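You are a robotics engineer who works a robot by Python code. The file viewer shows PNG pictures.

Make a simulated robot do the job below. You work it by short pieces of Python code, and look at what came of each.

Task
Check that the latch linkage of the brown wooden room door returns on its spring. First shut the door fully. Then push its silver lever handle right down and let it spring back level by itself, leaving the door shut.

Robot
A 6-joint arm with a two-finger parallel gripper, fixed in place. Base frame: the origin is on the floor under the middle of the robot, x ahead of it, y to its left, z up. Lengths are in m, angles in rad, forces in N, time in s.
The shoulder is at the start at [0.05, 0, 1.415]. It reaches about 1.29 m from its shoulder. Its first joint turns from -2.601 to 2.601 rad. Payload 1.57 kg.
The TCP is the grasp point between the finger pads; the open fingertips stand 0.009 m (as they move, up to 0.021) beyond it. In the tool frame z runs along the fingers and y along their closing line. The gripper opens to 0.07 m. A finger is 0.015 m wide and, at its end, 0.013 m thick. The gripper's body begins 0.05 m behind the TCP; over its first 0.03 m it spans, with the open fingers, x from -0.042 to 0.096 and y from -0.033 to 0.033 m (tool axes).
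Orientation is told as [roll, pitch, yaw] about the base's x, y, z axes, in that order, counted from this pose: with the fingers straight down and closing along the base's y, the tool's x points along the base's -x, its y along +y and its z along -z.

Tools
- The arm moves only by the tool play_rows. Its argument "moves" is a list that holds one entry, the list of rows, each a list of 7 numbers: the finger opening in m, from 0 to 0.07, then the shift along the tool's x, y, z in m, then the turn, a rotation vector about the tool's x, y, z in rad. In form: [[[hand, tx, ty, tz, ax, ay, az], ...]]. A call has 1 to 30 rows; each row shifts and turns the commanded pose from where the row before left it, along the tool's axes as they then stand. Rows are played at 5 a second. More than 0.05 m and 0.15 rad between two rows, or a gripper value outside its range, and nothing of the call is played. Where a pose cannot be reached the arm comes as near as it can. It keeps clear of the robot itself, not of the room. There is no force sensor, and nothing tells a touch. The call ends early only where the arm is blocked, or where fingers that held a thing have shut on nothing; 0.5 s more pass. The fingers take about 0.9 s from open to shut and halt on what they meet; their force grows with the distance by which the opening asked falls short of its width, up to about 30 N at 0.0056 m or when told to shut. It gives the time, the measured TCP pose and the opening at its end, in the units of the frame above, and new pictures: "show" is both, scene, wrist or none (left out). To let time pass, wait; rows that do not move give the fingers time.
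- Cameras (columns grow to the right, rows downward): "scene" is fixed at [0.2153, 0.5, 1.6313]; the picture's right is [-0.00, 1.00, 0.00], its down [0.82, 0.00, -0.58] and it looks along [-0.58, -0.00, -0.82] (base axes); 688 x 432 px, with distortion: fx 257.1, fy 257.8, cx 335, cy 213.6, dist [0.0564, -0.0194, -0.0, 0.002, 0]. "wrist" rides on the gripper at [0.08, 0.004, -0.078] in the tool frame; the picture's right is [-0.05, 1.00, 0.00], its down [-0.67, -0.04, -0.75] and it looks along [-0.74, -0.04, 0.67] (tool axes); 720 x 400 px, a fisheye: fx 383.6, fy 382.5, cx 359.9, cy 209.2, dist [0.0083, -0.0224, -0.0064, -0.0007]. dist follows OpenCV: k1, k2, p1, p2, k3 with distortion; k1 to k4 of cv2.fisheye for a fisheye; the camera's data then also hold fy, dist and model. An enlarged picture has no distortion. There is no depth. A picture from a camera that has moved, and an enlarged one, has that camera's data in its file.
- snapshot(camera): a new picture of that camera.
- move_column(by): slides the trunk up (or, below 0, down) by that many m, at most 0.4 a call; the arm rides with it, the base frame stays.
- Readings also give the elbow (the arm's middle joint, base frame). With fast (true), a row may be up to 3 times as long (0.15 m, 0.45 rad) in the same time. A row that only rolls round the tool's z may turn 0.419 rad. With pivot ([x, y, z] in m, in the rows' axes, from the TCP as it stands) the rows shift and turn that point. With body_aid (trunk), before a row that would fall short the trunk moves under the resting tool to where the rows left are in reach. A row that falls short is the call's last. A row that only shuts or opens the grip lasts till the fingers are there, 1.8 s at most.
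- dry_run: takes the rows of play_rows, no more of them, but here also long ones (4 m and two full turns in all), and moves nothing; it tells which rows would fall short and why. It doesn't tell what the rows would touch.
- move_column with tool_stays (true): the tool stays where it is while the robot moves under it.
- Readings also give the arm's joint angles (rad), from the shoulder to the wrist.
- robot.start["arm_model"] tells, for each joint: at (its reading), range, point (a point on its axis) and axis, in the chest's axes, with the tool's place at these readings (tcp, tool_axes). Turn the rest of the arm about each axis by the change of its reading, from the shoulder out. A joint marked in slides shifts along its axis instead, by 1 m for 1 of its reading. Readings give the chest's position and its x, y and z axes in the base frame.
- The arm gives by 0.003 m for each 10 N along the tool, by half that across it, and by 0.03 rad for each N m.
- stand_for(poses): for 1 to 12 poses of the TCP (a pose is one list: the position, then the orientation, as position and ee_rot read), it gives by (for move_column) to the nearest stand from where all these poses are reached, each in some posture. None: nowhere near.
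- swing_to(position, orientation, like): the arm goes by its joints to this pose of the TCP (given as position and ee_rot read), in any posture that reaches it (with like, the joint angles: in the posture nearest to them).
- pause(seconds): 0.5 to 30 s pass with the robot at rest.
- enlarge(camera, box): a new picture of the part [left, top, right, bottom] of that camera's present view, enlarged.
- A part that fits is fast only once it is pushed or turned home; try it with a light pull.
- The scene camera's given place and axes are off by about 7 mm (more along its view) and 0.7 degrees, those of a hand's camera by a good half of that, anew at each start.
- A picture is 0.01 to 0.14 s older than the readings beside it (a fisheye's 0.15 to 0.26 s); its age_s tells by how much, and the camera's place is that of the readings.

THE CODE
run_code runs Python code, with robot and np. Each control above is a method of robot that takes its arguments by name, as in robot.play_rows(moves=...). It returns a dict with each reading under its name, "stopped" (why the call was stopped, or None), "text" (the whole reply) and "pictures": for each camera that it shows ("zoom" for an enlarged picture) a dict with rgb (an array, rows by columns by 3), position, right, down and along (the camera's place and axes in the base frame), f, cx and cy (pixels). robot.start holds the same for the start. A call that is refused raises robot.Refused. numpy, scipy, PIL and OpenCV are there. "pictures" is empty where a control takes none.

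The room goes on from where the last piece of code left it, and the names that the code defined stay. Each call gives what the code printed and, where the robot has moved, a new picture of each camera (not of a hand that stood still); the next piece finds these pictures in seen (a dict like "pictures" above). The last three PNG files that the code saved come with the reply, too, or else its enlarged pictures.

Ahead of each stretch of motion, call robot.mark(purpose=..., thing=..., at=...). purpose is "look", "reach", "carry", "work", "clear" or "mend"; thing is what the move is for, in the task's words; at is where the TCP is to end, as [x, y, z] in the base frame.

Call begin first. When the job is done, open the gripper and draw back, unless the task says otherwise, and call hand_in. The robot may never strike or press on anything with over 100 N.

Request:
begin()

```text
The code runs in /workdir/runs/start0.
t: 0.0
position: [-0.1588, 0.5616, 1.229]
ee_rot: [0.0, 0.0, -0.001]
opening: 0.0695
joint angles: [-1.927, 0.0, 0.077, 0.044, 0.0, -1.571, 1.925]
elbow: [-0.1238, 0.4668, 1.4125]
trunk travel left (down, up): [-0.91, 0.06]
chest position: [-0.0007, -0.0007, 1.4144]
chest axes: [[1.0, 0.0002, 0.0002], [-0.0002, 1.0, -0.0001], [-0.0002, 0.0001, 1.0]]
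at 0 s; pictures: scene, wrist
```

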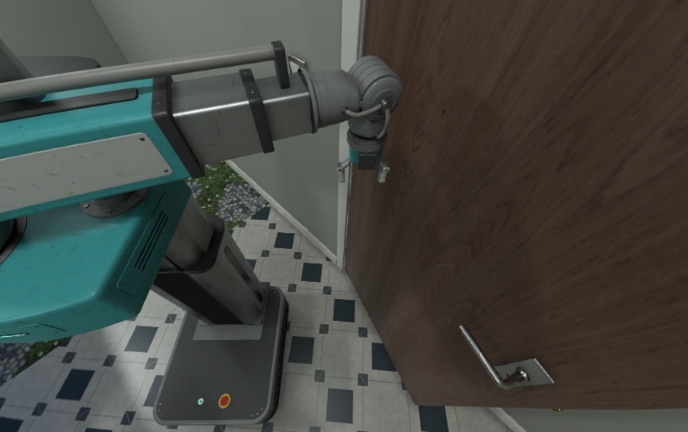

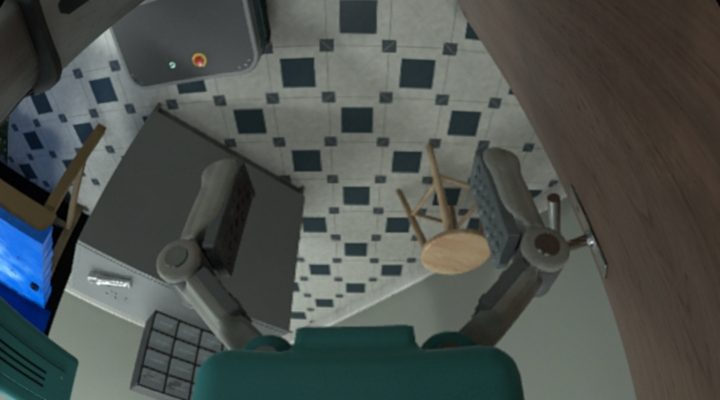

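```python
import json
s=robot.start
for k,v in s.items():
    if k!='pictures': print(k, v)
for c,p in s['pictures'].items():
    print(c,{k:v for k,v in p.items() if k!='rgb'})
from PIL import Image
Image.fromarray(s['pictures']['scene']['rgb']).resize((1376,864),Image.LANCZOS).save('scene0.png')
Image.fromarray(s['pictures']['wrist']['rgb']).resize((1440,800),Image.LANCZOS).save('wrist0.png')
```

```text
stopped None
text t: 0.0
position: [-0.1588, 0.5616, 1.229]
ee_rot: [0.0, 0.0, -0.001]
opening: 0.0695
joint angles: [-1.927, 0.0, 0.077, 0.044, 0.0, -1.571, 1.925]
elbow: [-0.1238, 0.4668, 1.4125]
trunk travel left (down, up): [-0.91, 0.06]
chest position: [-0.0007, -0.0007, 1.4144]
chest axes: [[1.0, 0.0002, 0.0002], [-0.0002, 1.0, -0.0001], [-0.0002, 0.0001, 1.0]]
t 0.0
position [-0.1588, 0.5616, 1.229]
ee_rot [0.0, 0.0, -0.001]
opening 0.0695
joint angles [-1.927, 0.0, 0.077, 0.044, 0.0, -1.571, 1.925]
elbow [-0.1238, 0.4668, 1.4125]
trunk travel left (down, up) [-0.91, 0.06]
chest position [-0.0007, -0.0007, 1.4144]
chest axes [[1.0, 0.0002, 0.0002], [-0.0002, 1.0, -0.0001], [-0.0002, 0.0001, 1.0]]
arm_model {'at': [-1.92597, 0.0, 0.07627, 0.04328, 0.0, -1.5708, 1.9258], 'range': [[-2.56563, 2.56563], [0.0, 0.0], [0.0, 0.31416], [0.0, 0.31416], [-2.86234, 2.86234], [-2.00713, 2.00713], [-3.00197, 3.00197]], 'point': [[0.0502, -0.0001, -0.1099], [0.0502, -0.0001, 0.0001], [-0.1015, 0.4089, 0.0002], [-0.1235, 0.4682, 0.0002], [-0.1235, 0.4682, 0.0002], [-0.1583, 0.562, 0.0002], [-0.1583, 0.562, -0.0648]], 'axis': [[-0.0002, 0.0001, -1.0], [0.0, 0.0, 0.0], [-0.3478, 0.9376, 0.0001], [-0.3478, 0.9376, 0.0001], [-0.3478, 0.9376, 0.0001], [0.9376, 0.3478, -0.0001], [-0.0001, 0.0001, -1.0]], 'slides': [False, False, True, True, False, False, False], 'tcp': [-0.1583, 0.562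, -0.1859], 'tool_axes': [[-1.0, -0.0002, 0.0001], [-0.0002, 1.0, 0.0001], [-0.0001, 0.0001, -1.0]]}
scene {'position': array([0.2153, 0.5   , 1.6313]), 'right': array([-0.0045,  1.    ,  0.    ]), 'down': array([ 0.8176,  0.0037, -0.5758]), 'along': array([-0.5758, -0.0026, -0.8176]), 'f': 257.1, 'cx': 335.0, 'cy': 213.6, 'fy': 257.8, 'dist': array([ 0.0564, -0.0194, -0.    ,  0.002 ,  0.    ]), 'model': 'radial', 'age_s': 0.066}
wrist {'position': array([-0.2388,  0.5673,  1.3063]), 'right': array([ 5.290e-02,  9.986e-01, -4.000e-04]), 'down': array([ 0.6659, -0.0349,  0.7453]), 'along': array([ 0.7442, -0.0396, -0.6668]), 'f': 383.6, 'cx': 359.9, 'cy': 209.2, 'fy': 382.5, 'dist': array([ 0.0083, -0.0224, -0.0064, -0.0007]), 'model': 'fisheye', 'age_s': 0.16}
at 0 s; pictures: scene0.png, wrist0.png
```

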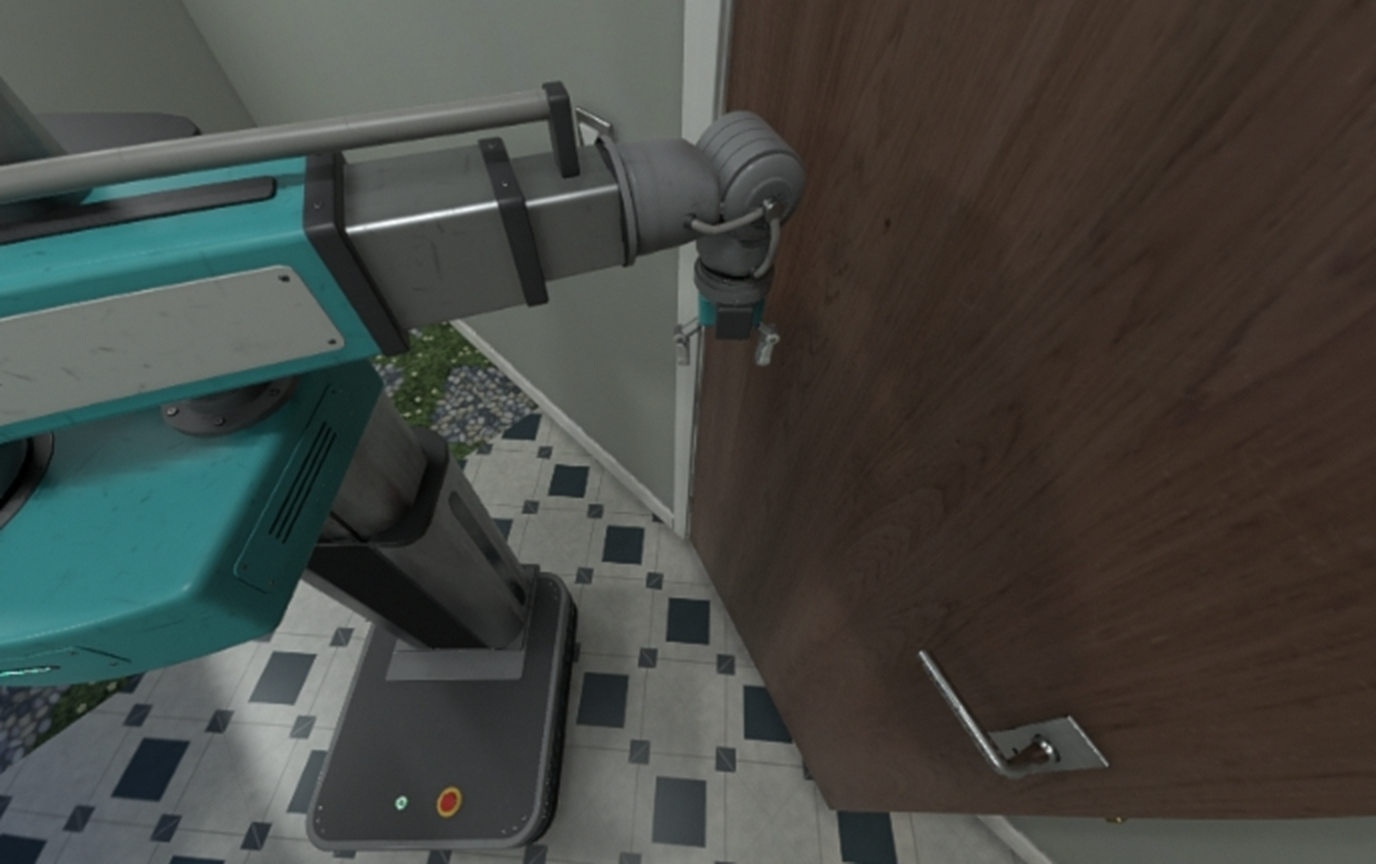

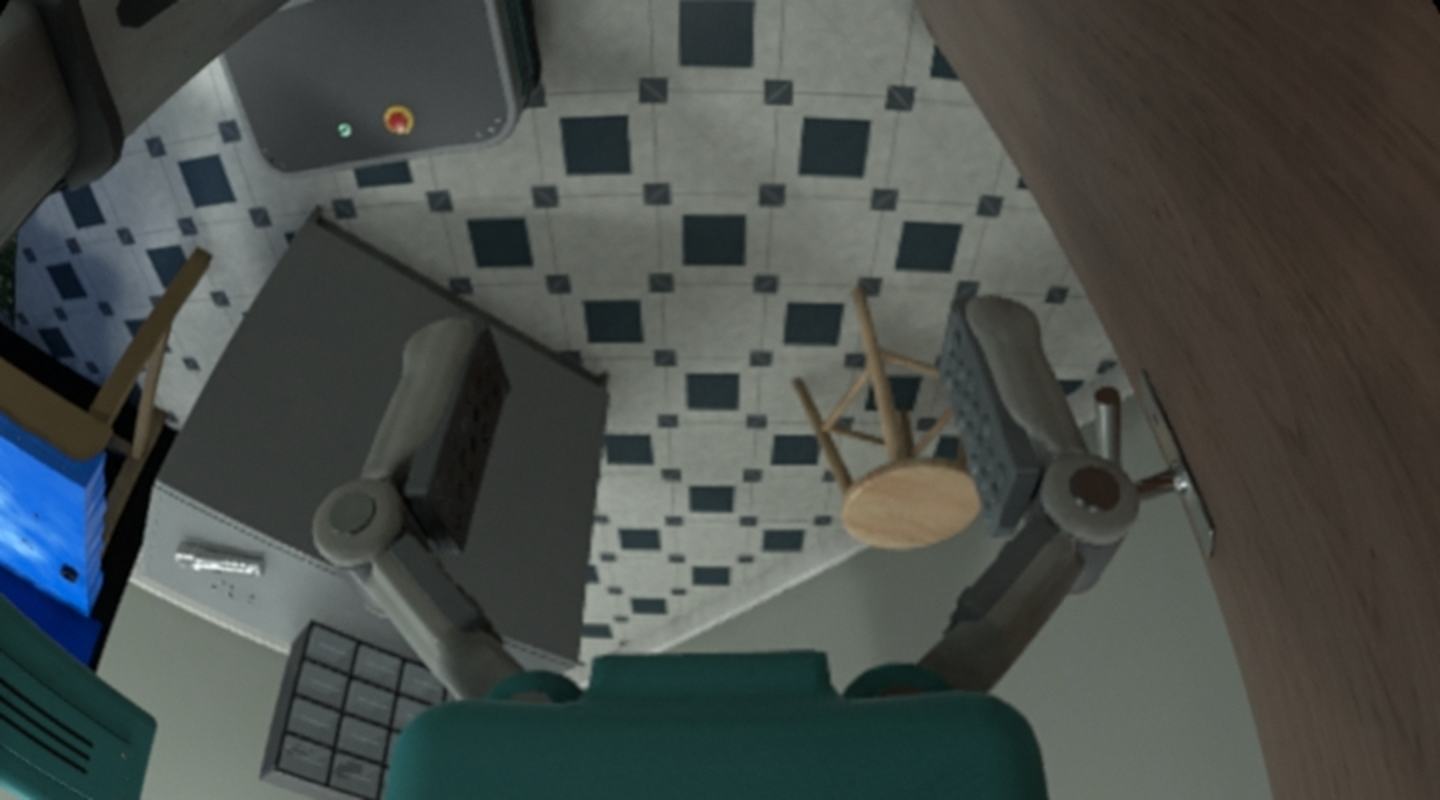

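```python
import cv2
def ray(p,u,v):
    K=np.array([[p['f'],0,p['cx']],[0,p.get('fy',p['f']),p['cy']],[0,0,1]])
    pt=np.array([[[u,v]]],float)
    m=p.get('model')
    if m=='fisheye': n=cv2.fisheye.undistortPoints(pt,K,np.array(p['dist'],float))[0,0]
    elif m=='radial': n=cv2.undistortPointsIter(pt,K,np.array(p['dist'],float),None,None,(3,100,1e-9))[0,0]
    else: n=np.array([(u-p['cx'])/K[0,0],(v-p['cy'])/K[1,1]])
    d=n[0]*np.array(p['right'])+n[1]*np.array(p['down'])+np.array(p['along'])
    return np.array(p['position'],float),d/np.linalg.norm(d)
def proj(p,X):
    X=np.atleast_2d(np.array(X,float))-p['position']
    c=np.stack([X@p['right'],X@p['down'],X@p['along']],1)
    K=np.array([[p['f'],0,p['cx']],[0,p.get('fy',p['f']),p['cy']],[0,0,1]])
    m=p.get('model')
    if m=='fisheye': return cv2.fisheye.projectPoints(c[None],np.zeros(3),np.zeros(3),K,np.array(p['dist'],float))[0][0]
    d=np.array(p['dist'],float) if m=='radial' else np.zeros(5)
    return cv2.projectPoints(c,np.zeros(3),np.zeros(3),K,d)[0][:,0]
def onz(p,u,v,z=0):
    o,d=ray(p,u,v); return o+d*(z-o[2])/d[2]
def tri(*rs):
    A=np.zeros((3,3));b=np.zeros(3)
    for o,d in rs:
        M=np.eye(3)-np.outer(d,d);A+=M;b+=M@o
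    X=np.linalg.solve(A,b)
    return X,[float(np.linalg.norm(np.cross(X-o,d))) for o,d in rs]
np.set_printoptions(precision=4,suppress=True)
S0=s['pictures']['scene'];W0=s['pictures']['wrist']
def zoom(cam,box,name):
    r=robot.enlarge(camera=cam,box=box); p=r['pictures']['zoom']
    Image.fromarray(p['rgb']).save(name+'.png'); print(name,p['rgb'].shape,{k:v for k,v in p.items() if k!='rgb'}); return p
Z1=zoom('scene',[440,310,580,420],'z1')
Z2=zoom('scene',[290,180,410,300],'z2')
Z3=zoom('wrist',[510,160,650,310],'z3')
for n,(u,v) in dict(hinge=(692,543),free=(831,808),base1=(455,322),base2=(672,528),base3=(978,818),base4=(1030,862)).items():
    print(n,onz(S0,u/2-.25,v/2-.25))
```

```text
z1 (433, 688, 3) {'position': array([0.2153, 0.5   , 1.6313]), 'right': array([-0.0045,  1.    ,  0.    ]), 'down': array([ 0.8176,  0.0037, -0.5758]), 'along': array([-0.5758, -0.0026, -0.8176]), 'f': 1043.1, 'cx': -338.4, 'cy': -375.1, 'age_s': 0.066}
z2 (433, 688, 3) {'position': array([0.2153, 0.5   , 1.6313]), 'right': array([-0.0045,  1.    ,  0.    ]), 'down': array([ 0.8176,  0.0037, -0.5758]), 'along': array([-0.5758, -0.0026, -0.8176]), 'f': 934.9, 'cx': 290.2, 'cy': 121.7, 'age_s': 0.066}
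z3 (720, 720, 3) {'position': array([-0.2388,  0.5673,  1.3063]), 'right': array([ 0.0529,  0.9986, -0.0004]), 'down': array([ 0.6659, -0.0349,  0.7453]), 'along': array([ 0.7442, -0.0396, -0.6668]), 'f': 1262.0, 'cx': -521.1, 'cy': 246.2, 'age_s': 0.16}
hinge [-0.4636  0.5686  0.    ]
free [0.2276 0.9009 0.    ]
base1 [-1.5075 -0.4753  0.    ]
base2 [-0.5168  0.5017  0.    ]
base3 [0.2399 1.2581 0.    ]
base4 [0.3203 1.3513 0.    ]
at 0 s; pictures: z1.png, z2.png, z3.png
```

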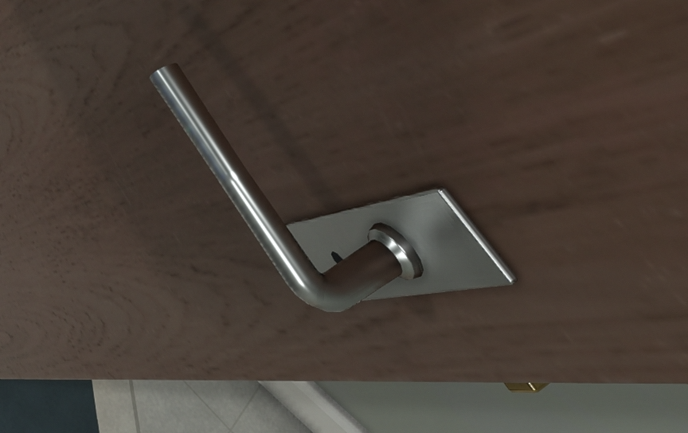

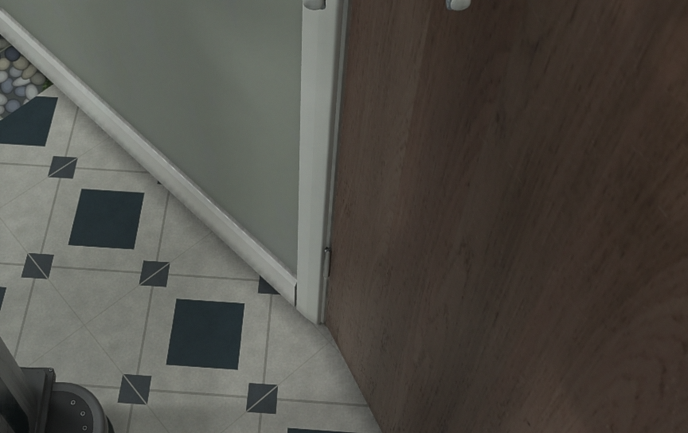

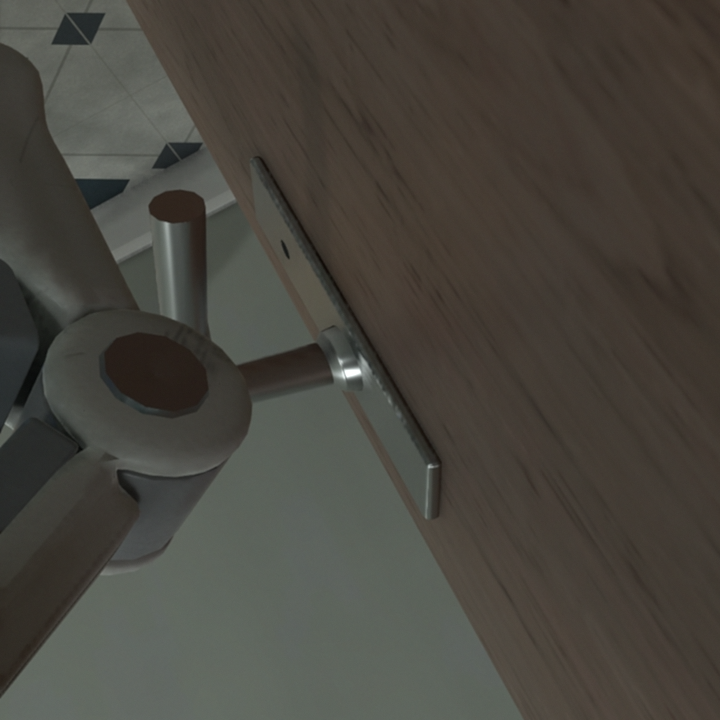

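```python
for n,a,b in [('tip',(164,71),(177,206)),('plate top hinge',(439,191),(428,464)),('plate top free',(511,284),(427,517)),('neck base',(386,259),(326,364))]:
    print(n,tri(ray(Z1,*a),ray(Z3,*b)))
for n,(u,v) in dict(doorfoot=(327,326),doorfoot2=(381,430),frame=(318,324),frame2=(296,308),sk1=(292,305),sk2=(60,89),sk3=(0,35)).items():
    print(n,onz(Z2,u,v),onz(Z2,u,v,0.008))
print(onz(Z1,259,381),onz(Z1,310,432))
print('wrist skirting',onz(Z3,95,208),onz(Z3,203,150))
for uv in [(622/2,645/2),(840/2,528/2),(915/2,5/2),(1010/2,160/2),(1120/2,355/2)]: print(onz(W0,*uv))
Z4=zoom('scene',[320,0,420,120],'z4')
Z5=zoom('scene',[520,380,600,432],'z5')
Z6=zoom('scene',[370,360,470,432],'z6')
```

```text
tip (array([0.0814, 0.7831, 1.0115]), [0.0029035967389806593, 0.002903596738980632])
plate top hinge (array([0.1479, 0.8691, 1.074 ]), [0.0016435300721522935, 0.0016435300721522072])
plate top free (array([0.185 , 0.8867, 1.0736]), [0.0020818515770223197, 0.0020818515770223652])
neck base (array([0.1712, 0.87  , 1.0144]), [0.002865416094945766, 0.0028654160949455904])
doorfoot [-0.4717  0.565   0.    ] [-0.4683  0.5646  0.008 ]
doorfoot2 [-0.2812  0.655   0.    ] [-0.2787  0.6543  0.008 ]
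frame [-0.4755  0.5484  0.    ] [-0.4722  0.5481  0.008 ]
frame2 [-0.5071  0.5076  0.    ] [-0.5036  0.5076  0.008 ]
sk1 [-0.5131  0.5001  0.    ] [-0.5096  0.5001  0.008 ]
sk2 [-1.0188 -0.0093  0.    ] [-1.0127 -0.0068  0.008 ]
sk3 [-1.1727 -0.1689  0.    ] [-1.1659 -0.1656  0.008 ]
[0.2341 1.2566 0.    ] [0.2851 1.3031 0.    ]
wrist skirting [1.1818 1.4178 0.    ] [1.0674 1.5347 0.    ]
[2.5681 0.0243 0.    ]
[1.748  0.8342 0.    ]
[0.167  0.8821 0.    ]
[0.4816 1.1034 0.    ]
[1.0293 1.5245 0.    ]
z4 (433, 688, 3) {'position': array([0.2153, 0.5   , 1.6313]), 'right': array([-0.0045,  1.    ,  0.    ]), 'down': array([ 0.8176,  0.0037, -0.5758]), 'along': array([-0.5758, -0.0026, -0.8176]), 'f': 968.0, 'cx': 214.5, 'cy': 779.8, 'age_s': 0.066}
z5 (433, 688, 3) {'position': array([0.2153, 0.5   , 1.6313]), 'right': array([-0.0045,  1.    ,  0.    ]), 'down': array([ 0.8176,  0.0037, -0.5758]), 'along': array([-0.5758, -0.0026, -0.8176]), 'f': 2217.0, 'cx': -1509.9, 'cy': -1369.8, 'age_s': 0.066}
z6 (433, 688, 3) {'position': array([0.2153, 0.5   , 1.6313]), 'right': array([-0.0045,  1.    ,  0.    ]), 'down': array([ 0.8176,  0.0037, -0.5758]), 'along': array([-0.5758, -0.0026, -0.8176]), 'f': 1605.5, 'cx': -170.4, 'cy': -886.9, 'age_s': 0.066}
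at 0 s; pictures: z4.png, z5.png, z6.png
```

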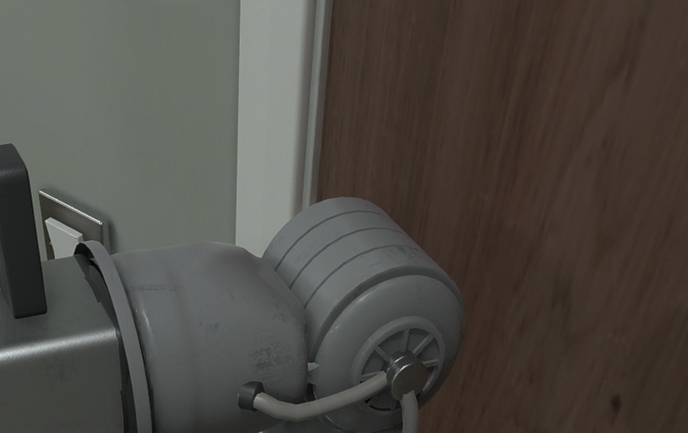

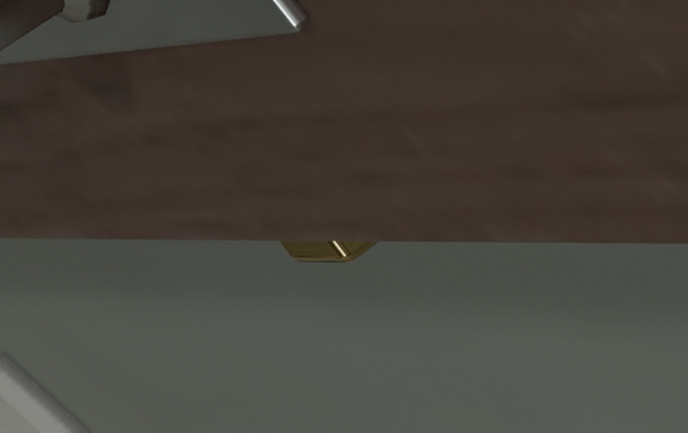

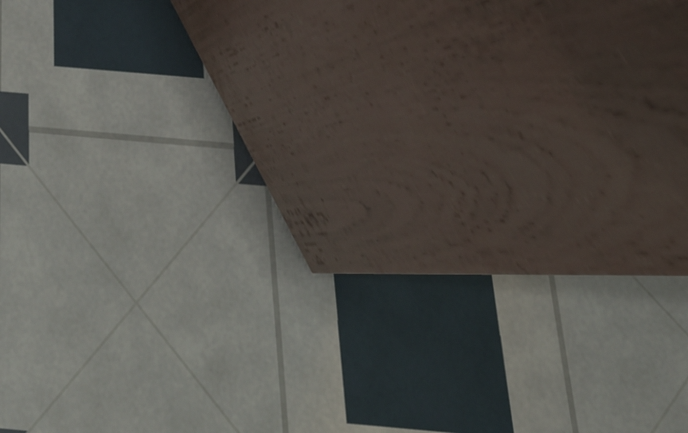

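```python
from scipy.spatial.transform import Rotation as Rot, Slerp
R0=np.diag([-1.,1,-1])
def R_of(e): return Rot.from_euler('xyz',e).as_matrix()@R0
def e_of(R): return Rot.from_matrix(R@R0.T).as_euler('xyz')
def Rtool(az,tilt=0,roll=0):
    z=np.array([np.cos(az)*np.cos(tilt),np.sin(az)*np.cos(tilt),np.sin(tilt)])
    y=np.cross(z,[0,0,1.]);y/=np.linalg.norm(y);x=np.cross(y,z)
    return np.stack([x,y,z],1)@Rot.from_rotvec([0,0,roll]).as_matrix()
for rows in ([[0.07,0,0,0.02,0,0,0]]*15,[[0.07,0,0,0.3,0,0,0]],[[0.07,0,0,-0.02,0,0,0]]*5):
    print(robot.dry_run(moves=[rows])['text'])
H=np.array([-0.468,0.565])
def door(th,a,n,z): 
    return np.r_[H+a*np.array([np.cos(th),np.sin(th)])+n*np.array([np.sin(th),-np.cos(th)]),z]
th0=np.radians(25.6);th1=np.radians(45.4)
P=[list(door(th0,.62,.04,1.09))+list(e_of(Rtool(th0+np.pi/2,0.02))),list(door(th1,.62,0,1.09))+list(e_of(Rtool(th1+np.pi/2,0.02))),list(door(th1,.62,.05,.93))+list(e_of(Rtool(th1+np.pi/2,0.02)))]
print(np.array(P))
for p in (P[:1],P[:2],P[2:],P): print(robot.stand_for(poses=[[float(x) for x in q] for q in p])['text'])
```

```text
would fall short: row 1, 2, 3, 4, 5, 6, 7, 8, 9, 10, 11, 12, 13, 14, 15 (row 1: the arm can't take that pose from this posture; short by 0.02 m and 0.0 rad; the last pose is in reach with the trunk moved by -0.3 m; with body_aid the robot looks for a place from which the rows are in reach)
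would fall short: row 1 (row 1: the arm can't take that pose from this posture; short by 0.299 m and 0.0 rad; the last pose is in reach with the trunk moved by -0.3 m; with body_aid the robot looks for a place from which the rows are in reach)
would fall short: row 1, 2, 3, 4, 5 (row 1: the arm can't take that pose from this posture; short by 0.02 m and 0.0 rad; no clear posture reaches the last pose from here; with body_aid the robot looks for a place from which the rows are in reach)
[[ 0.1084  0.7968  1.09    3.1416  1.5508  2.0176]
 [-0.0327  1.0065  1.09    3.1416  1.5508  2.3632]
 [ 0.0029  0.9713  0.93    3.1416  1.5508  2.3632]]
by: None
by: None
by: None
by: None
at 0 s; pictures: scene, wrist
```

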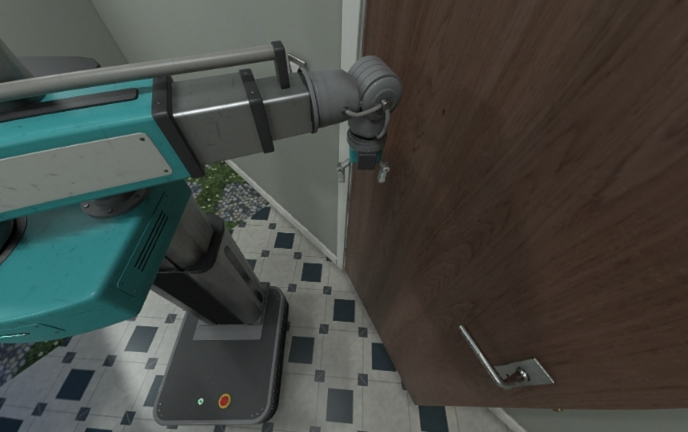

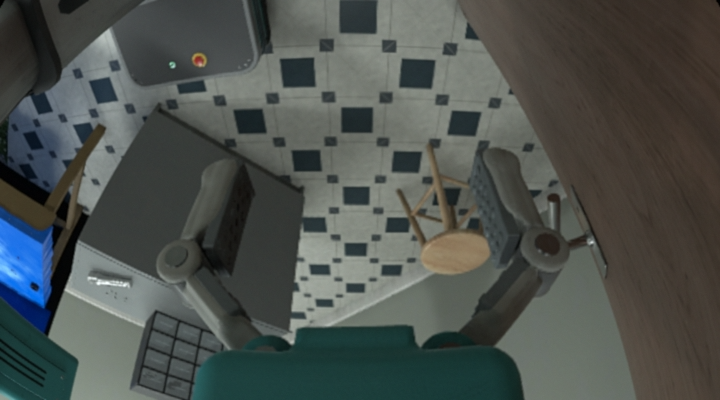

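```python
am=s['arm_model']
def fk(q,chest):
    T=np.eye(4)
    for i in range(7):
        d=q[i]-am['at'][i];ax=np.array(am['axis'][i]);p=np.array(am['point'][i]);M=np.eye(4)
        if np.linalg.norm(ax)<.5: continue
        if am['slides'][i]: M[:3,3]=ax*d
        else:
            Rr=Rot.from_rotvec(ax*d).as_matrix();M[:3,:3]=Rr;M[:3,3]=p-Rr@p
        T=T@M
    return np.array(chest)+T[:3,:3]@np.array(am['tcp'])+T[:3,3], T[:3,:3]@np.array(am['tool_axes']).T
print(fk(s['joint angles'],s['chest position']))
L=0.1861
def sf(ps): return robot.stand_for(poses=[[float(x) for x in np.r_[p,e_of(R)]] for p,R in ps])['text']
for z in [1.415,1.315,1.115,1.105,1.095,1.09,1.065]:
    print(z,sf([(door(th0,.62,.04,z),Rtool(th0+np.pi/2,0.001))]), sf([(door(th1,.62,.0,z),Rtool(th1+np.pi/2,0.001))]), sf([(door(th0,.62,.1,z-L),R0)]))
def rows_from(p,R,poses,hands):
    rows=[]
    if np.isscalar(hands): hands=[hands]*len(poses)
    for (p2,R2),h in zip(poses,hands):
        rows.append([float(h)]+[float(x) for x in R.T@(p2-p)]+[float(x) for x in Rot.from_matrix(R.T@R2).as_rotvec()]);p,R=p2,R2
    return rows
p0=np.array(s['position']);Rs=R_of(s['ee_rot'])
def wpath(p,R,p2,R2,n,ease=True):
    w=p-L*R[:,2];w2=p2-L*R2[:,2];sl=Slerp([0,1],Rot.from_matrix([R,R2]));out=[]
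    for i in range(1,n+1):
        t=i/n
        if ease: t=0.5*t+0.5*(3*t*t-2*t**3)
        Ri=sl(min(t,1)).as_matrix();out.append((w+(w2-w)*t+L*Ri[:,2],Ri))
    return out
path=wpath(p0,Rs,door(th0,.62,.05,p0[2]+L),Rtool(th0+np.pi/2+.1),20)
print(robot.dry_run(moves=[rows_from(p0,Rs,path,0)])['text'])
n0=np.array([np.sin(th0),-np.cos(th0),0])
for p,R in path: print(p,(p-np.r_[H,0])@n0,(p+R@[.096,0,-.07]-np.r_[H,0])@n0)
```

```text
(array([-0.1601,  0.5624,  1.2285]), array([[-1.    , -0.002 , -0.    ],
       [-0.002 ,  1.    , -0.0001],
       [ 0.    , -0.0001, -1.    ]]))
1.415 by: 0.0 by: 0.0 by: 0.0
1.315 by: -0.1 by: -0.1 by: -0.1
1.115 by: -0.3 by: -0.3 by: -0.3
1.105 by: None by: None by: None
1.095 by: None by: None by: None
1.09 by: None by: None by: None
1.065 by: None by: None by: None
every row is in reach
[-0.1558  0.5679  1.2292] 0.1323315191118913 0.09156816204431786
[-0.1518  0.5758  1.23  ] 0.12684534987124638 0.08736613926599687
[-0.147   0.5854  1.2317] 0.1202954064563063 0.08271987755492562
[-0.1411  0.5965  1.2347] 0.11281339051855496 0.07788921484005962
[-0.134   0.6091  1.2391] 0.10458486059993005 0.07316251915313805
[-0.1256  0.6228  1.2451] 0.09585043198551864 0.06884533245421746
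[-0.1156  0.6375  1.2529] 0.0868987820878015 0.06524387300395898
[-0.104   0.6528  1.2625] 0.07805193558830933 0.06264478528950757
[-0.0907  0.6686  1.2738] 0.06964426648809913 0.061293227895492956
[-0.0755  0.6843  1.2866] 0.061997498169159386 0.06137179225852961
[-0.0586  0.6997  1.3005] 0.055394561797682824 0.06298277439117929
[-0.0401  0.7145  1.3152] 0.050055374225100445 0.06613596091700137
[-0.0203  0.7284  1.3304] 0.04611736966647065 0.07074339398080444
[0.0005 0.7411 1.3455] 0.0436229969705999 0.07662166577605438
[0.0217 0.7525 1.3602] 0.04251548675981265 0.08350132481222243
[0.0428 0.7624 1.3741] 0.042643166677006766 0.09104212531579839
[0.0631 0.7709 1.3868] 0.0437716453706266 0.0988522665256812
[0.082  0.7779 1.398 ] 0.04560246445932603 0.10650954602610067
[0.0988 0.7835 1.4075] 0.04779644769048626 0.11358252029087103
[0.1127 0.7878 1.4151] 0.049999999999999926 0.11965029156946182
at 0 s; pictures: scene, wrist
```

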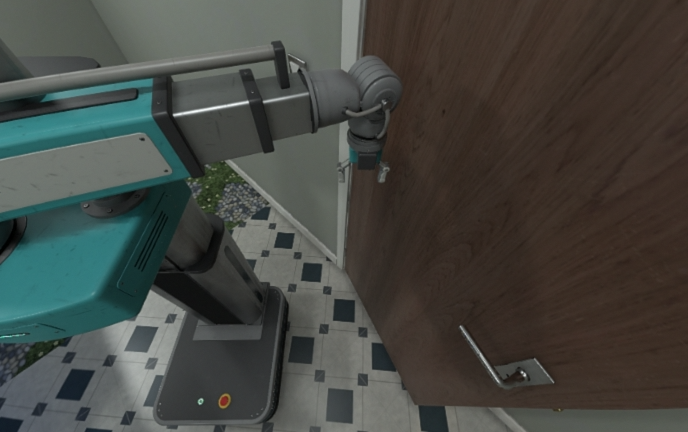

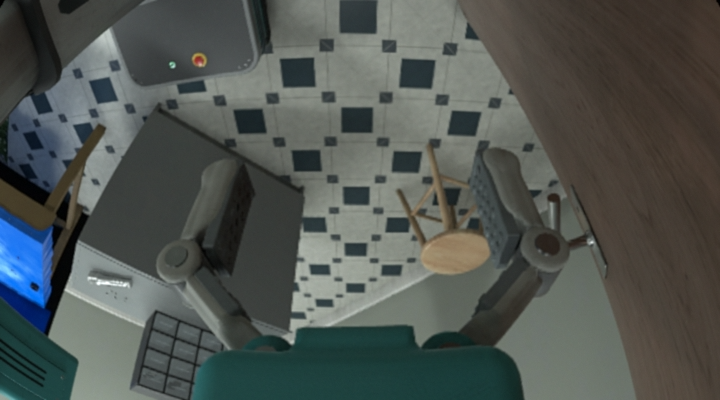

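```python
for n,uv in dict(cab1=(160,105),cab2=(303,188),chair=(102,127),stool=(430,144),stool2=(399,190),basecorner=(140,85),basecorner2=(255,68)).items(): print(n,onz(W0,*uv))
for z in (.45,.7,.8,.9): print(z,onz(W0,79,241,z),onz(W0,290,332,z),onz(W0,50,222,z))
Za=zoom('wrist',[0,100,220,400],'za')
Zb=zoom('scene',[0,0,200,160],'zb')
```

```text
cab1 [ 0.5001 -0.3342  0.    ]
cab2 [1.0503 0.2225 0.    ]
chair [ 0.5623 -0.7138  0.    ]
stool [0.8078 0.8178 0.    ]
stool2 [1.0891 0.6867 0.    ]
basecorner [ 0.3846 -0.3939  0.    ]
basecorner2 [0.391  0.1337 0.    ]
0.45 [ 0.8716 -0.8093  0.45  ] [1.7325 0.0695 0.45  ] [ 0.7306 -0.915   0.45  ]
0.7 [ 0.5474 -0.4074  0.7   ] [1.1569 0.2149 0.7   ] [ 0.4476 -0.4822  0.7   ]
0.8 [ 0.4177 -0.2466  0.8   ] [0.9267 0.273  0.8   ] [ 0.3344 -0.3091  0.8   ]
0.9 [ 0.2881 -0.0859  0.9   ] [0.6965 0.3311 0.9   ] [ 0.2212 -0.136   0.9   ]
za (720, 720, 3) {'position': array([-0.2388,  0.5673,  1.3063]), 'right': array([ 0.0529,  0.9986, -0.0004]), 'down': array([ 0.6659, -0.0349,  0.7453]), 'along': array([ 0.7442, -0.0396, -0.6668]), 'f': 520.5, 'cx': 913.4, 'cy': 237.1, 'age_s': 0.16}
zb (433, 688, 3) {'position': array([0.2153, 0.5   , 1.6313]), 'right': array([-0.0045,  1.    ,  0.    ]), 'down': array([ 0.8176,  0.0037, -0.5758]), 'along': array([-0.5758, -0.0026, -0.8176]), 'f': 710.5, 'cx': 951.8, 'cy': 575.6, 'age_s': 0.066}
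at 0 s; pictures: za.png, zb.png
```

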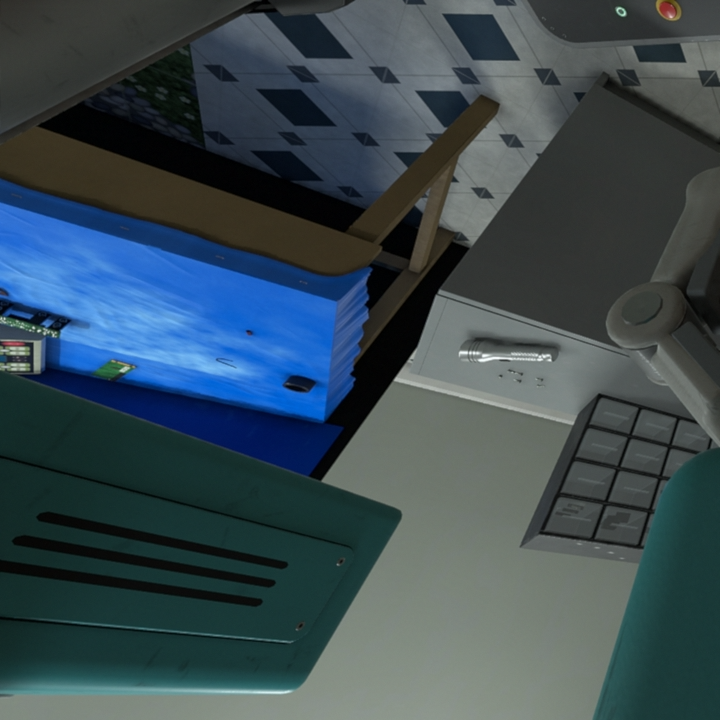

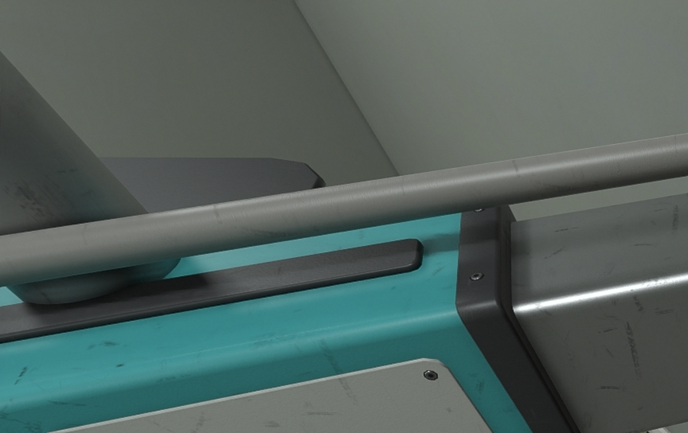

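```python
tgt=door(th0,.62,.05,1.085)
robot.mark(purpose='reach',thing='brown wooden room door',at=[float(x) for x in tgt])
r=robot.move_column(by=-0.33);print(r['text'])
p=np.array(r['position']);R=R_of(r['ee_rot'])
zw=p[2]-L*R[2,2];print(zw)
path=wpath(p,R,door(th0,.62,.05,zw),Rtool(th0+np.pi/2+.05),20)
rows=rows_from(p,R,path,np.clip(np.linspace(0.06,-0.04,20),0,1))
for q in rows:
    if q[0]<0.013:q[0]=0.0
print(np.max([np.linalg.norm(q[1:4]) for q in rows]),np.max([np.linalg.norm(q[4:]) for q in rows]))
d=robot.dry_run(moves=[rows]);print(d['text'])
if 'every row' in d['text'] and not r['stopped']:
    r=robot.play_rows(moves=[rows]);print(r['text']);cp,cR=path[-1];print(cp)
```

```text
t: 4.2
position: [-0.1595, 0.5633, 0.8999]
ee_rot: [0.0, 0.0, -0.001]
opening: 0.0695
joint angles: [-1.927, 0.0, 0.077, 0.044, 0.0, -1.571, 1.927]
elbow: [-0.1256, 0.4705, 1.0868]
trunk travel left (down, up): [-0.58, 0.39]
chest position: [-0.0002, 0.0005, 1.0848]
chest axes: [[1.0, 0.0001, 0.0001], [-0.0001, 1.0, 0.0], [-0.0001, 0.0, 1.0]]
1.086
0.02869232674255601 0.11446527245800502
every row is in reach
t: 8.7
position: [0.1132, 0.7862, 1.0844]
ee_rot: [1.198, 1.568, 0.127]
opening: 0.0
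joint angles: [-1.332, 0.0, 0.096, 0.065, 1.569, -0.738, 1.569]
elbow: [0.1761, 0.5263, 1.0862]
joints allow a turn about the tool's z of: [1.396, -4.538]
trunk travel left (down, up): [-0.58, 0.39]
chest position: [-0.0011, -0.0004, 1.084]
chest axes: [[1.0, 0.0001, 0.0001], [-0.0001, 1.0, 0.0], [-0.0001, 0.0, 1.0]]
[0.1127 0.7878 1.086 ]
at 9 s; pictures: scene, wrist
```

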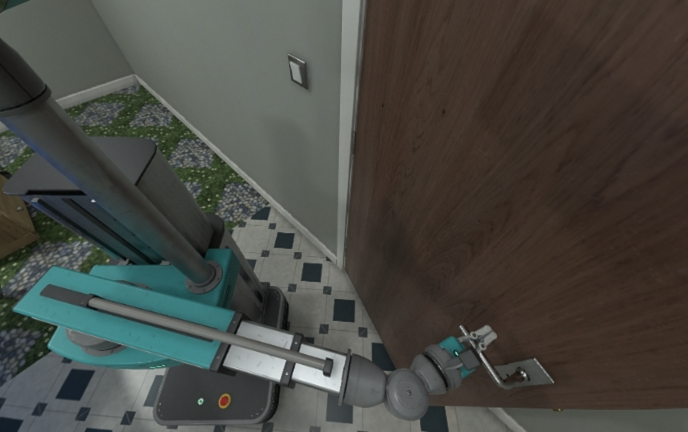

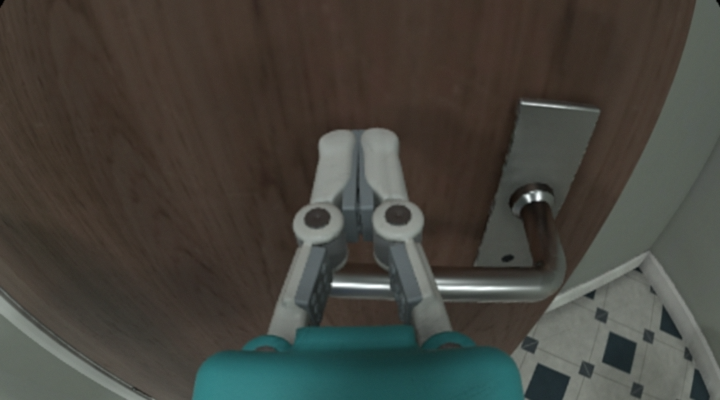

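```python
S1=seen['scene'];W1=seen['wrist']
print({k:v for k,v in W1.items() if k!='rgb'})
Z7=zoom('wrist',[420,80,640,320],'z7')
Z8=zoom('wrist',[270,110,450,320],'z8')
Z9=zoom('scene',[440,310,580,420],'z9')
```

```text
{'position': array([0.1547, 0.721 , 1.1646]), 'right': array([ 0.8769,  0.478 , -0.0506]), 'down': array([ 0.3277, -0.6716, -0.6645]), 'along': array([-0.3516,  0.5662, -0.7455]), 'f': 383.6, 'cx': 359.9, 'cy': 209.2, 'fy': 382.5, 'dist': array([ 0.0083, -0.0224, -0.0064, -0.0007]), 'model': 'fisheye', 'age_s': 0.182}
z7 (720, 720, 3) {'position': array([0.1547, 0.721 , 1.1646]), 'right': array([ 0.8769,  0.478 , -0.0506]), 'down': array([ 0.3277, -0.6716, -0.6645]), 'along': array([-0.3516,  0.5662, -0.7455]), 'f': 886.4, 'cx': -132.2, 'cy': 390.4, 'age_s': 0.182}
z8 (720, 720, 3) {'position': array([0.1547, 0.721 , 1.1646]), 'right': array([ 0.8769,  0.478 , -0.0506]), 'down': array([ 0.3277, -0.6716, -0.6645]), 'along': array([-0.3516,  0.5662, -0.7455]), 'f': 1254.2, 'cx': 359.6, 'cy': 338.9, 'age_s': 0.182}
z9 (433, 688, 3) {'position': array([0.2153, 0.5   , 1.6313]), 'right': array([-0.0045,  1.    ,  0.    ]), 'down': array([ 0.8176,  0.0037, -0.5758]), 'along': array([-0.5758, -0.0026, -0.8176]), 'f': 1043.1, 'cx': -338.4, 'cy': -375.1, 'age_s': 0.088}
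at 9 s; pictures: z7.png, z8.png, z9.png
```

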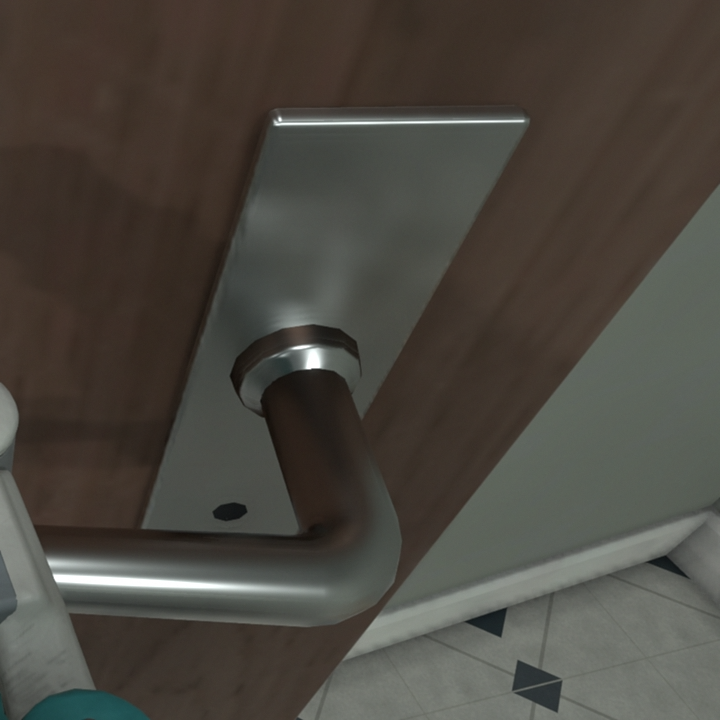

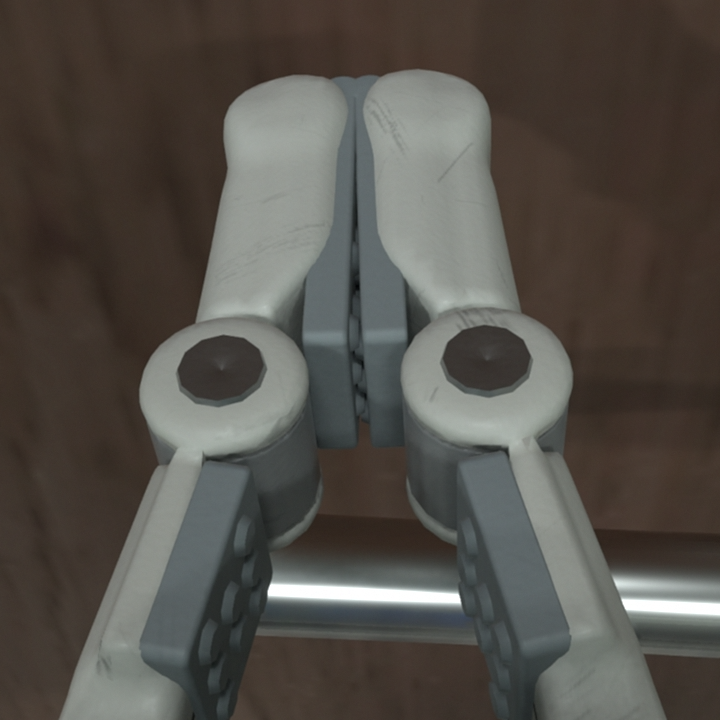

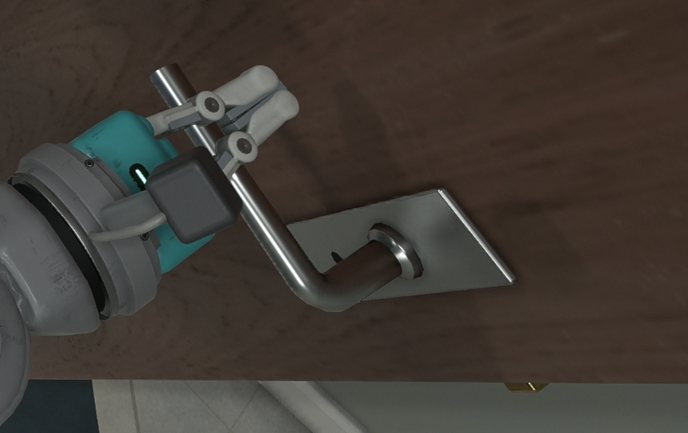

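```python
from scipy.optimize import least_squares
def adj(p,x):
    B=np.stack([p['right'],p['down'],p['along']],1);B2=B@Rot.from_rotvec(x[3:]).as_matrix()
    q=dict(p);q['position']=p['position']+B@x[:3];q['right'],q['down'],q['along']=B2.T;return q
r1=r;p1=np.array(r['position']);R1=R_of(r['ee_rot'])
def ares(p,uv,X):
    o,d=ray(p,*uv);v=X-o;v/=np.linalg.norm(v);return np.cross(d,v)/0.002
def lres(p,uv,X,dirn):
    o,d=ray(p,*uv);n=np.cross(X-o,dirn);n/=np.linalg.norm(n);return np.array([d@n/0.002])
def unpack(x):
    return dict(zip('sx sy sz th pw pt np nr nl tip kz kx ky kzz free zb hinge'.split(),x[12:]))
def res(x):
    cs,cw=x[:6],x[6:12];g=unpack(x)
    a=np.array([np.cos(g['th']),np.sin(g['th']),0]);n=np.array([a[1],-a[0],0]);u=np.array([0,0,1.])
    O=np.array([g['sx'],g['sy'],g['sz']]) # spindle on door face
    z1,z2,z6,z9=[adj(p,cs) for p in (Z1,Z2,Z6,Z9)];z3,z7,z8=[adj(p,cw) for p in (Z3,Z7,Z8)]
    out=[cs[:3]/[.005,.005,.009],cs[3:]/.009,cw[:3]/[.003,.003,.005],cw[3:]/.005,[(g['np']-.004)/.001,(g['zb']-.008)/.004,(g['kx']-.009)/.002]]
    A=O-g['pw']*a+g['pt']*u+g['np']*n;B=A+2*g['pw']*a
    out+=[ares(z1,(438,192),A),ares(z3,(428,463),A),ares(z7,(273,123),A),ares(z1,(511,285),B),ares(z3,(426,517),B),ares(z7,(530,122),B)]
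    K=O+g['np']*n-g['kz']*u;out+=[ares(z3,(285,249),K),ares(z7,(229,511),K)]
    N=O+g['nr']*n;out+=[ares(z1,(386,259),N)/2,ares(z3,(326,364),N)/2,ares(z7,(307,399),N)/3]
    T=O+g['nl']*n-g['tip']*a;out+=[ares(z1,(164,72),T),ares(z3,(177,206),T),lres(z7,(100,571),T,a),lres(z7,(280,580),T,a),lres(z1,(262,221),T,a)]
    for sg,a8,a9 in ((-1,(221,370),(210,104)),(1,(486,359),(244,146))):
        X=p1+R1@[g['kx'],sg*g['ky'],g['kzz']];out+=[ares(z8,a8,X),ares(z9,a9,X)]
    F=O+g['free']*a;Fb=F.copy();Fb[2]=g['zb']
    out+=[ares(z6,(312,272),Fb),lres(z1,(600,382.5),F,u),lres(z7,(719,183),F,u),lres(z7,(299,716),F,u),lres(z3,(524,718),F,u),lres(z3,(127,2),F,u),lres(z2,(381,430),Fb,a)]
    Hh=O-g['hinge']*a;Hh[2]=g['zb'];out+=[ares(z2,(327,326),Hh)]
    return np.concatenate([np.ravel(o) for o in out])
x0=np.r_[np.zeros(12),.165,.88,1.014,th0,.02,.06,.004,.012,.055,.12,.07,.009,.01,-.01,.06,.008,.71]
sol=least_squares(res,x0,x_scale=.01);cs,cw=sol.x[:6],sol.x[6:12];g=unpack(sol.x)
sd=np.sqrt(np.diag(np.linalg.inv(sol.jac.T@sol.jac)))
print(sol.cost,cs,cw);print({k:(round(v,4),round(e,4)) for (k,v),e in zip(g.items(),sd[12:])});print(np.round(sol.fun,1))
z1,z2=adj(Z1,cs),adj(Z2,cs);z7=adj(Z7,cw)
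pts=np.array([onz(z2,292,305),onz(z2,60,89),onz(z2,0,35),onz(z1,259,381),onz(z1,310,432)]);print(pts)
v=np.linalg.svd(pts-pts.mean(0))[2][0];print(np.degrees(np.arctan(v[1]/v[0])))
print(onz(z7,345,659),onz(z7,660,557))
print('hinge',np.array([g['sx'],g['sy']])-g['hinge']*np.array([np.cos(g['th']),np.sin(g['th'])]))
o,d=ray(adj(Z8,cw),425,70);ot=R1.T@(o-p1);dt=R1.T@d;print('fingertip',[ot+dt*(xx-ot[0])/dt[0] for xx in (0.0075,0.005)])
Z10=zoom('scene',[330,120,380,170],'z10')
```

```text
8.592825814762392 [0.0015 0.0036 0.0045 0.0103 0.0096 0.0029] [-0.001   0.0016  0.0007 -0.0001 -0.0013  0.0026]
{'sx': (np.float64(0.1636), np.float64(0.0007)), 'sy': (np.float64(0.8796), np.float64(0.0019)), 'sz': (np.float64(1.0167), np.float64(0.0016)), 'th': (np.float64(0.4272), np.float64(0.0069)), 'pw': (np.float64(0.0204), np.float64(0.0004)), 'pt': (np.float64(0.0612), np.float64(0.0014)), 'np': (np.float64(0.0044), np.float64(0.0008)), 'nr': (np.float64(0.0125), np.float64(0.0016)), 'nl': (np.float64(0.0554), np.float64(0.0014)), 'tip': (np.float64(0.1162), np.float64(0.0015)), 'kz': (np.float64(0.0533), np.float64(0.0015)), 'kx': (np.float64(0.0081), np.float64(0.0018)), 'ky': (np.float64(0.0098), np.float64(0.0003)), 'kzz': (np.float64(-0.0174), np.float64(0.0018)), 'free': (np.float64(0.0608), np.float64(0.0011)), 'zb': (np.float64(0.0075), np.float64(0.004)), 'hinge': (np.float64(0.7142), np.float64(0.0063))}
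[ 0.3  0.7  0.5  1.1  1.1  0.3 -0.3  0.5  0.1 -0.  -0.3  0.5  0.4 -0.1
 -0.4 -0.3  0.2  0.2  0.5 -0.3  0.5 -0.4 -0.3 -0.4 -0.   0.   0.   0.3
 -0.3  0.1  0.1 -0.2 -0.3  0.3  0.6  0.9  0.2  0.2  0.1 -0.3  0.1  0.1
 -0.6  0.9  0.2 -0.7  0.7  0.7 -1.  -0.1  0.2 -0.6 -0.6 -1.  -0.4  1.
  0.8  0.1  0.2  0.1  0.6 -0.8 -0.5 -0.2 -0.1 -0.   0.  -0.2 -0.1 -0.4
  0.   0.   0.3 -0.2  0.2 -0.3 -0.5  0.3  0.5  0.3 -0.2]
[[-0.5305  0.5175  0.    ]
 [-1.0425  0.0109  0.    ]
 [-1.1986 -0.1482  0.    ]
 [ 0.2236  1.2675  0.    ]
 [ 0.2748  1.3134  0.    ]]
44.779218382223775
[0.4143 1.4571 0.    ] [0.7782 1.8162 0.    ]
hinge [-0.4864  0.5837]
fingertip [array([0.0075, 0.0067, 0.0191]), array([0.005 , 0.0068, 0.0225])]
z10 (433, 688, 3) {'position': array([0.2153, 0.5   , 1.6313]), 'right': array([-0.0045,  1.    ,  0.    ]), 'down': array([ 0.8176,  0.0037, -0.5758]), 'along': array([-0.5758, -0.0026, -0.8176]), 'f': 2256.5, 'cx': 169.3, 'cy': 813.1, 'age_s': 0.088}
at 9 s; pictures: z10.png
```

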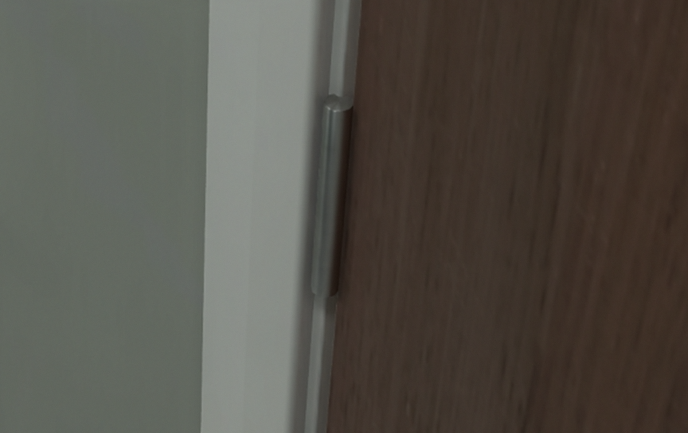

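```python
th0=g['th'];th1=np.radians(44.8);AS=g['hinge'];ZS=g['sz']
H=np.array([g['sx'],g['sy']])-AS*np.array([np.cos(th0),np.sin(th0)])
def dcoord(th,p):
    v=np.array(p)[:2]-H;return np.array([v@[np.cos(th),np.sin(th)],v@[np.sin(th),-np.cos(th)],p[2]])
print(dcoord(th0,cp),dcoord(th0,p1))
def go(path,hand=0.0,**kw):
    global cp,cR,r
    rows=rows_from(cp,cR,path,hand)
    d=robot.dry_run(moves=[rows])
    if 'every row' not in d['text']: print('NOT PLAYED',d['text']);return
    r=robot.play_rows(moves=[rows],**kw);print(r['text']);cp,cR=path[-1]
    print('cmd',cp,'err tool',cR.T@(np.array(r['position'])-cp),'rot',Rot.from_matrix(cR.T@R_of(r['ee_rot'])).as_rotvec())
AP=AS-0.088
a0,n00,_=dcoord(th0,cp);thE=np.radians(42.3)
tot=(n00-.021)+(thE-th0)*AP
steps=np.r_[.008,.011,.010,.008,.008,.010,[.013]*11,.011,.009,.007,.005,.003];ss=np.cumsum(steps)/steps.sum()*tot
path=[]
for sv in ss:
    f=min(1,sv/(n00-.021));th=th0+max(0,sv-(n00-.021))/AP
    az=(np.radians(25.6)+.05)*(1-sv/tot)+(th1-0.01)*sv/tot
    path.append((door(th,a0+(AP-a0)*f,n00+(.021-n00)*f,zw),Rtool(az+np.pi/2)))
robot.mark(purpose='work',thing='brown wooden room door',at=[float(x) for x in door(th1,AP,.021,zw)])
go(path)
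```

```text
[0.6298 0.0625 1.086 ] [0.6296 0.0641 1.0844]
t: 13.6
position: [-0.009, 0.9891, 1.0849]
ee_rot: [1.923, 1.567, 1.119]
opening: 0.0
joint angles: [-1.489, 0.0, 0.202, 0.175, 1.573, -0.85, 1.566]
elbow: [0.1136, 0.7541, 1.0828]
joints allow a turn about the tool's z of: [1.396, -4.538]
trunk travel left (down, up): [-0.58, 0.39]
chest position: [-0.0011, -0.0003, 1.084]
chest axes: [[1.0, 0.0001, 0.0001], [-0.0001, 1.0, 0.0], [-0.0001, 0.0, 1.0]]
cmd [-0.0091  0.9896  1.086 ] err tool [-0.0011 -0.0003 -0.0004] rot [-0.0051  0.0013 -0.0036]
at 14 s; pictures: scene, wrist
```

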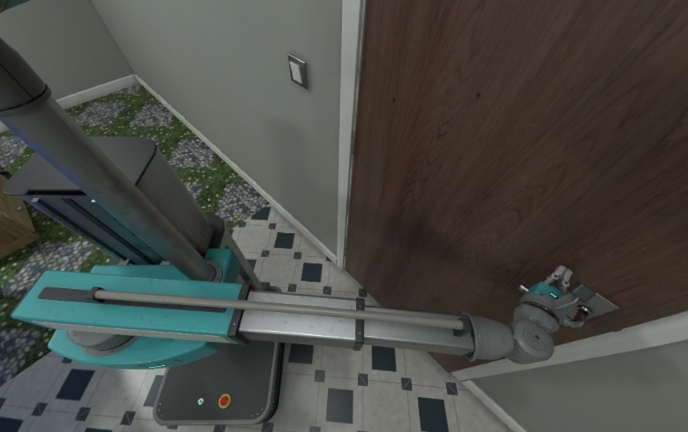

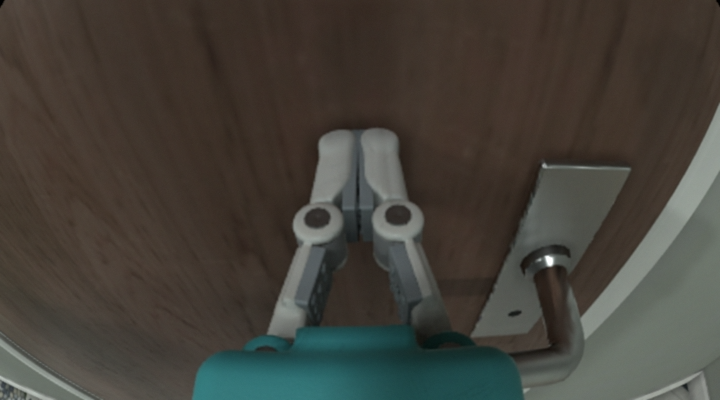

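```python
S2=seen['scene'];W2=seen['wrist'];r2=r
Y1=zoom('scene',[540,255,660,355],'y1')
Y2=zoom('scene',[425,350,495,400],'y2')
Y3=zoom('wrist',[460,140,700,390],'y3')
```

```text
y1 (433, 688, 3) {'position': array([0.2153, 0.5   , 1.6313]), 'right': array([-0.0045,  1.    ,  0.    ]), 'down': array([ 0.8176,  0.0037, -0.5758]), 'along': array([-0.5758, -0.0026, -0.8176]), 'f': 1154.3, 'cx': -795.4, 'cy': -177.3, 'age_s': 0.085}
y2 (433, 688, 3) {'position': array([0.2153, 0.5   , 1.6313]), 'right': array([-0.0045,  1.    ,  0.    ]), 'down': array([ 0.8176,  0.0037, -0.5758]), 'along': array([-0.5758, -0.0026, -0.8176]), 'f': 2289.8, 'cx': -734.4, 'cy': -1176.1, 'age_s': 0.085}
y3 (720, 720, 3) {'position': array([0.0494, 0.9357, 1.1638]), 'right': array([ 0.7187,  0.6936, -0.0498]), 'down': array([ 0.4924, -0.558 , -0.6679]), 'along': array([-0.4911,  0.4555, -0.7426]), 'f': 599.1, 'cx': -161.2, 'cy': 203.1, 'age_s': 0.179}
at 14 s; pictures: y1.png, y2.png, y3.png
```

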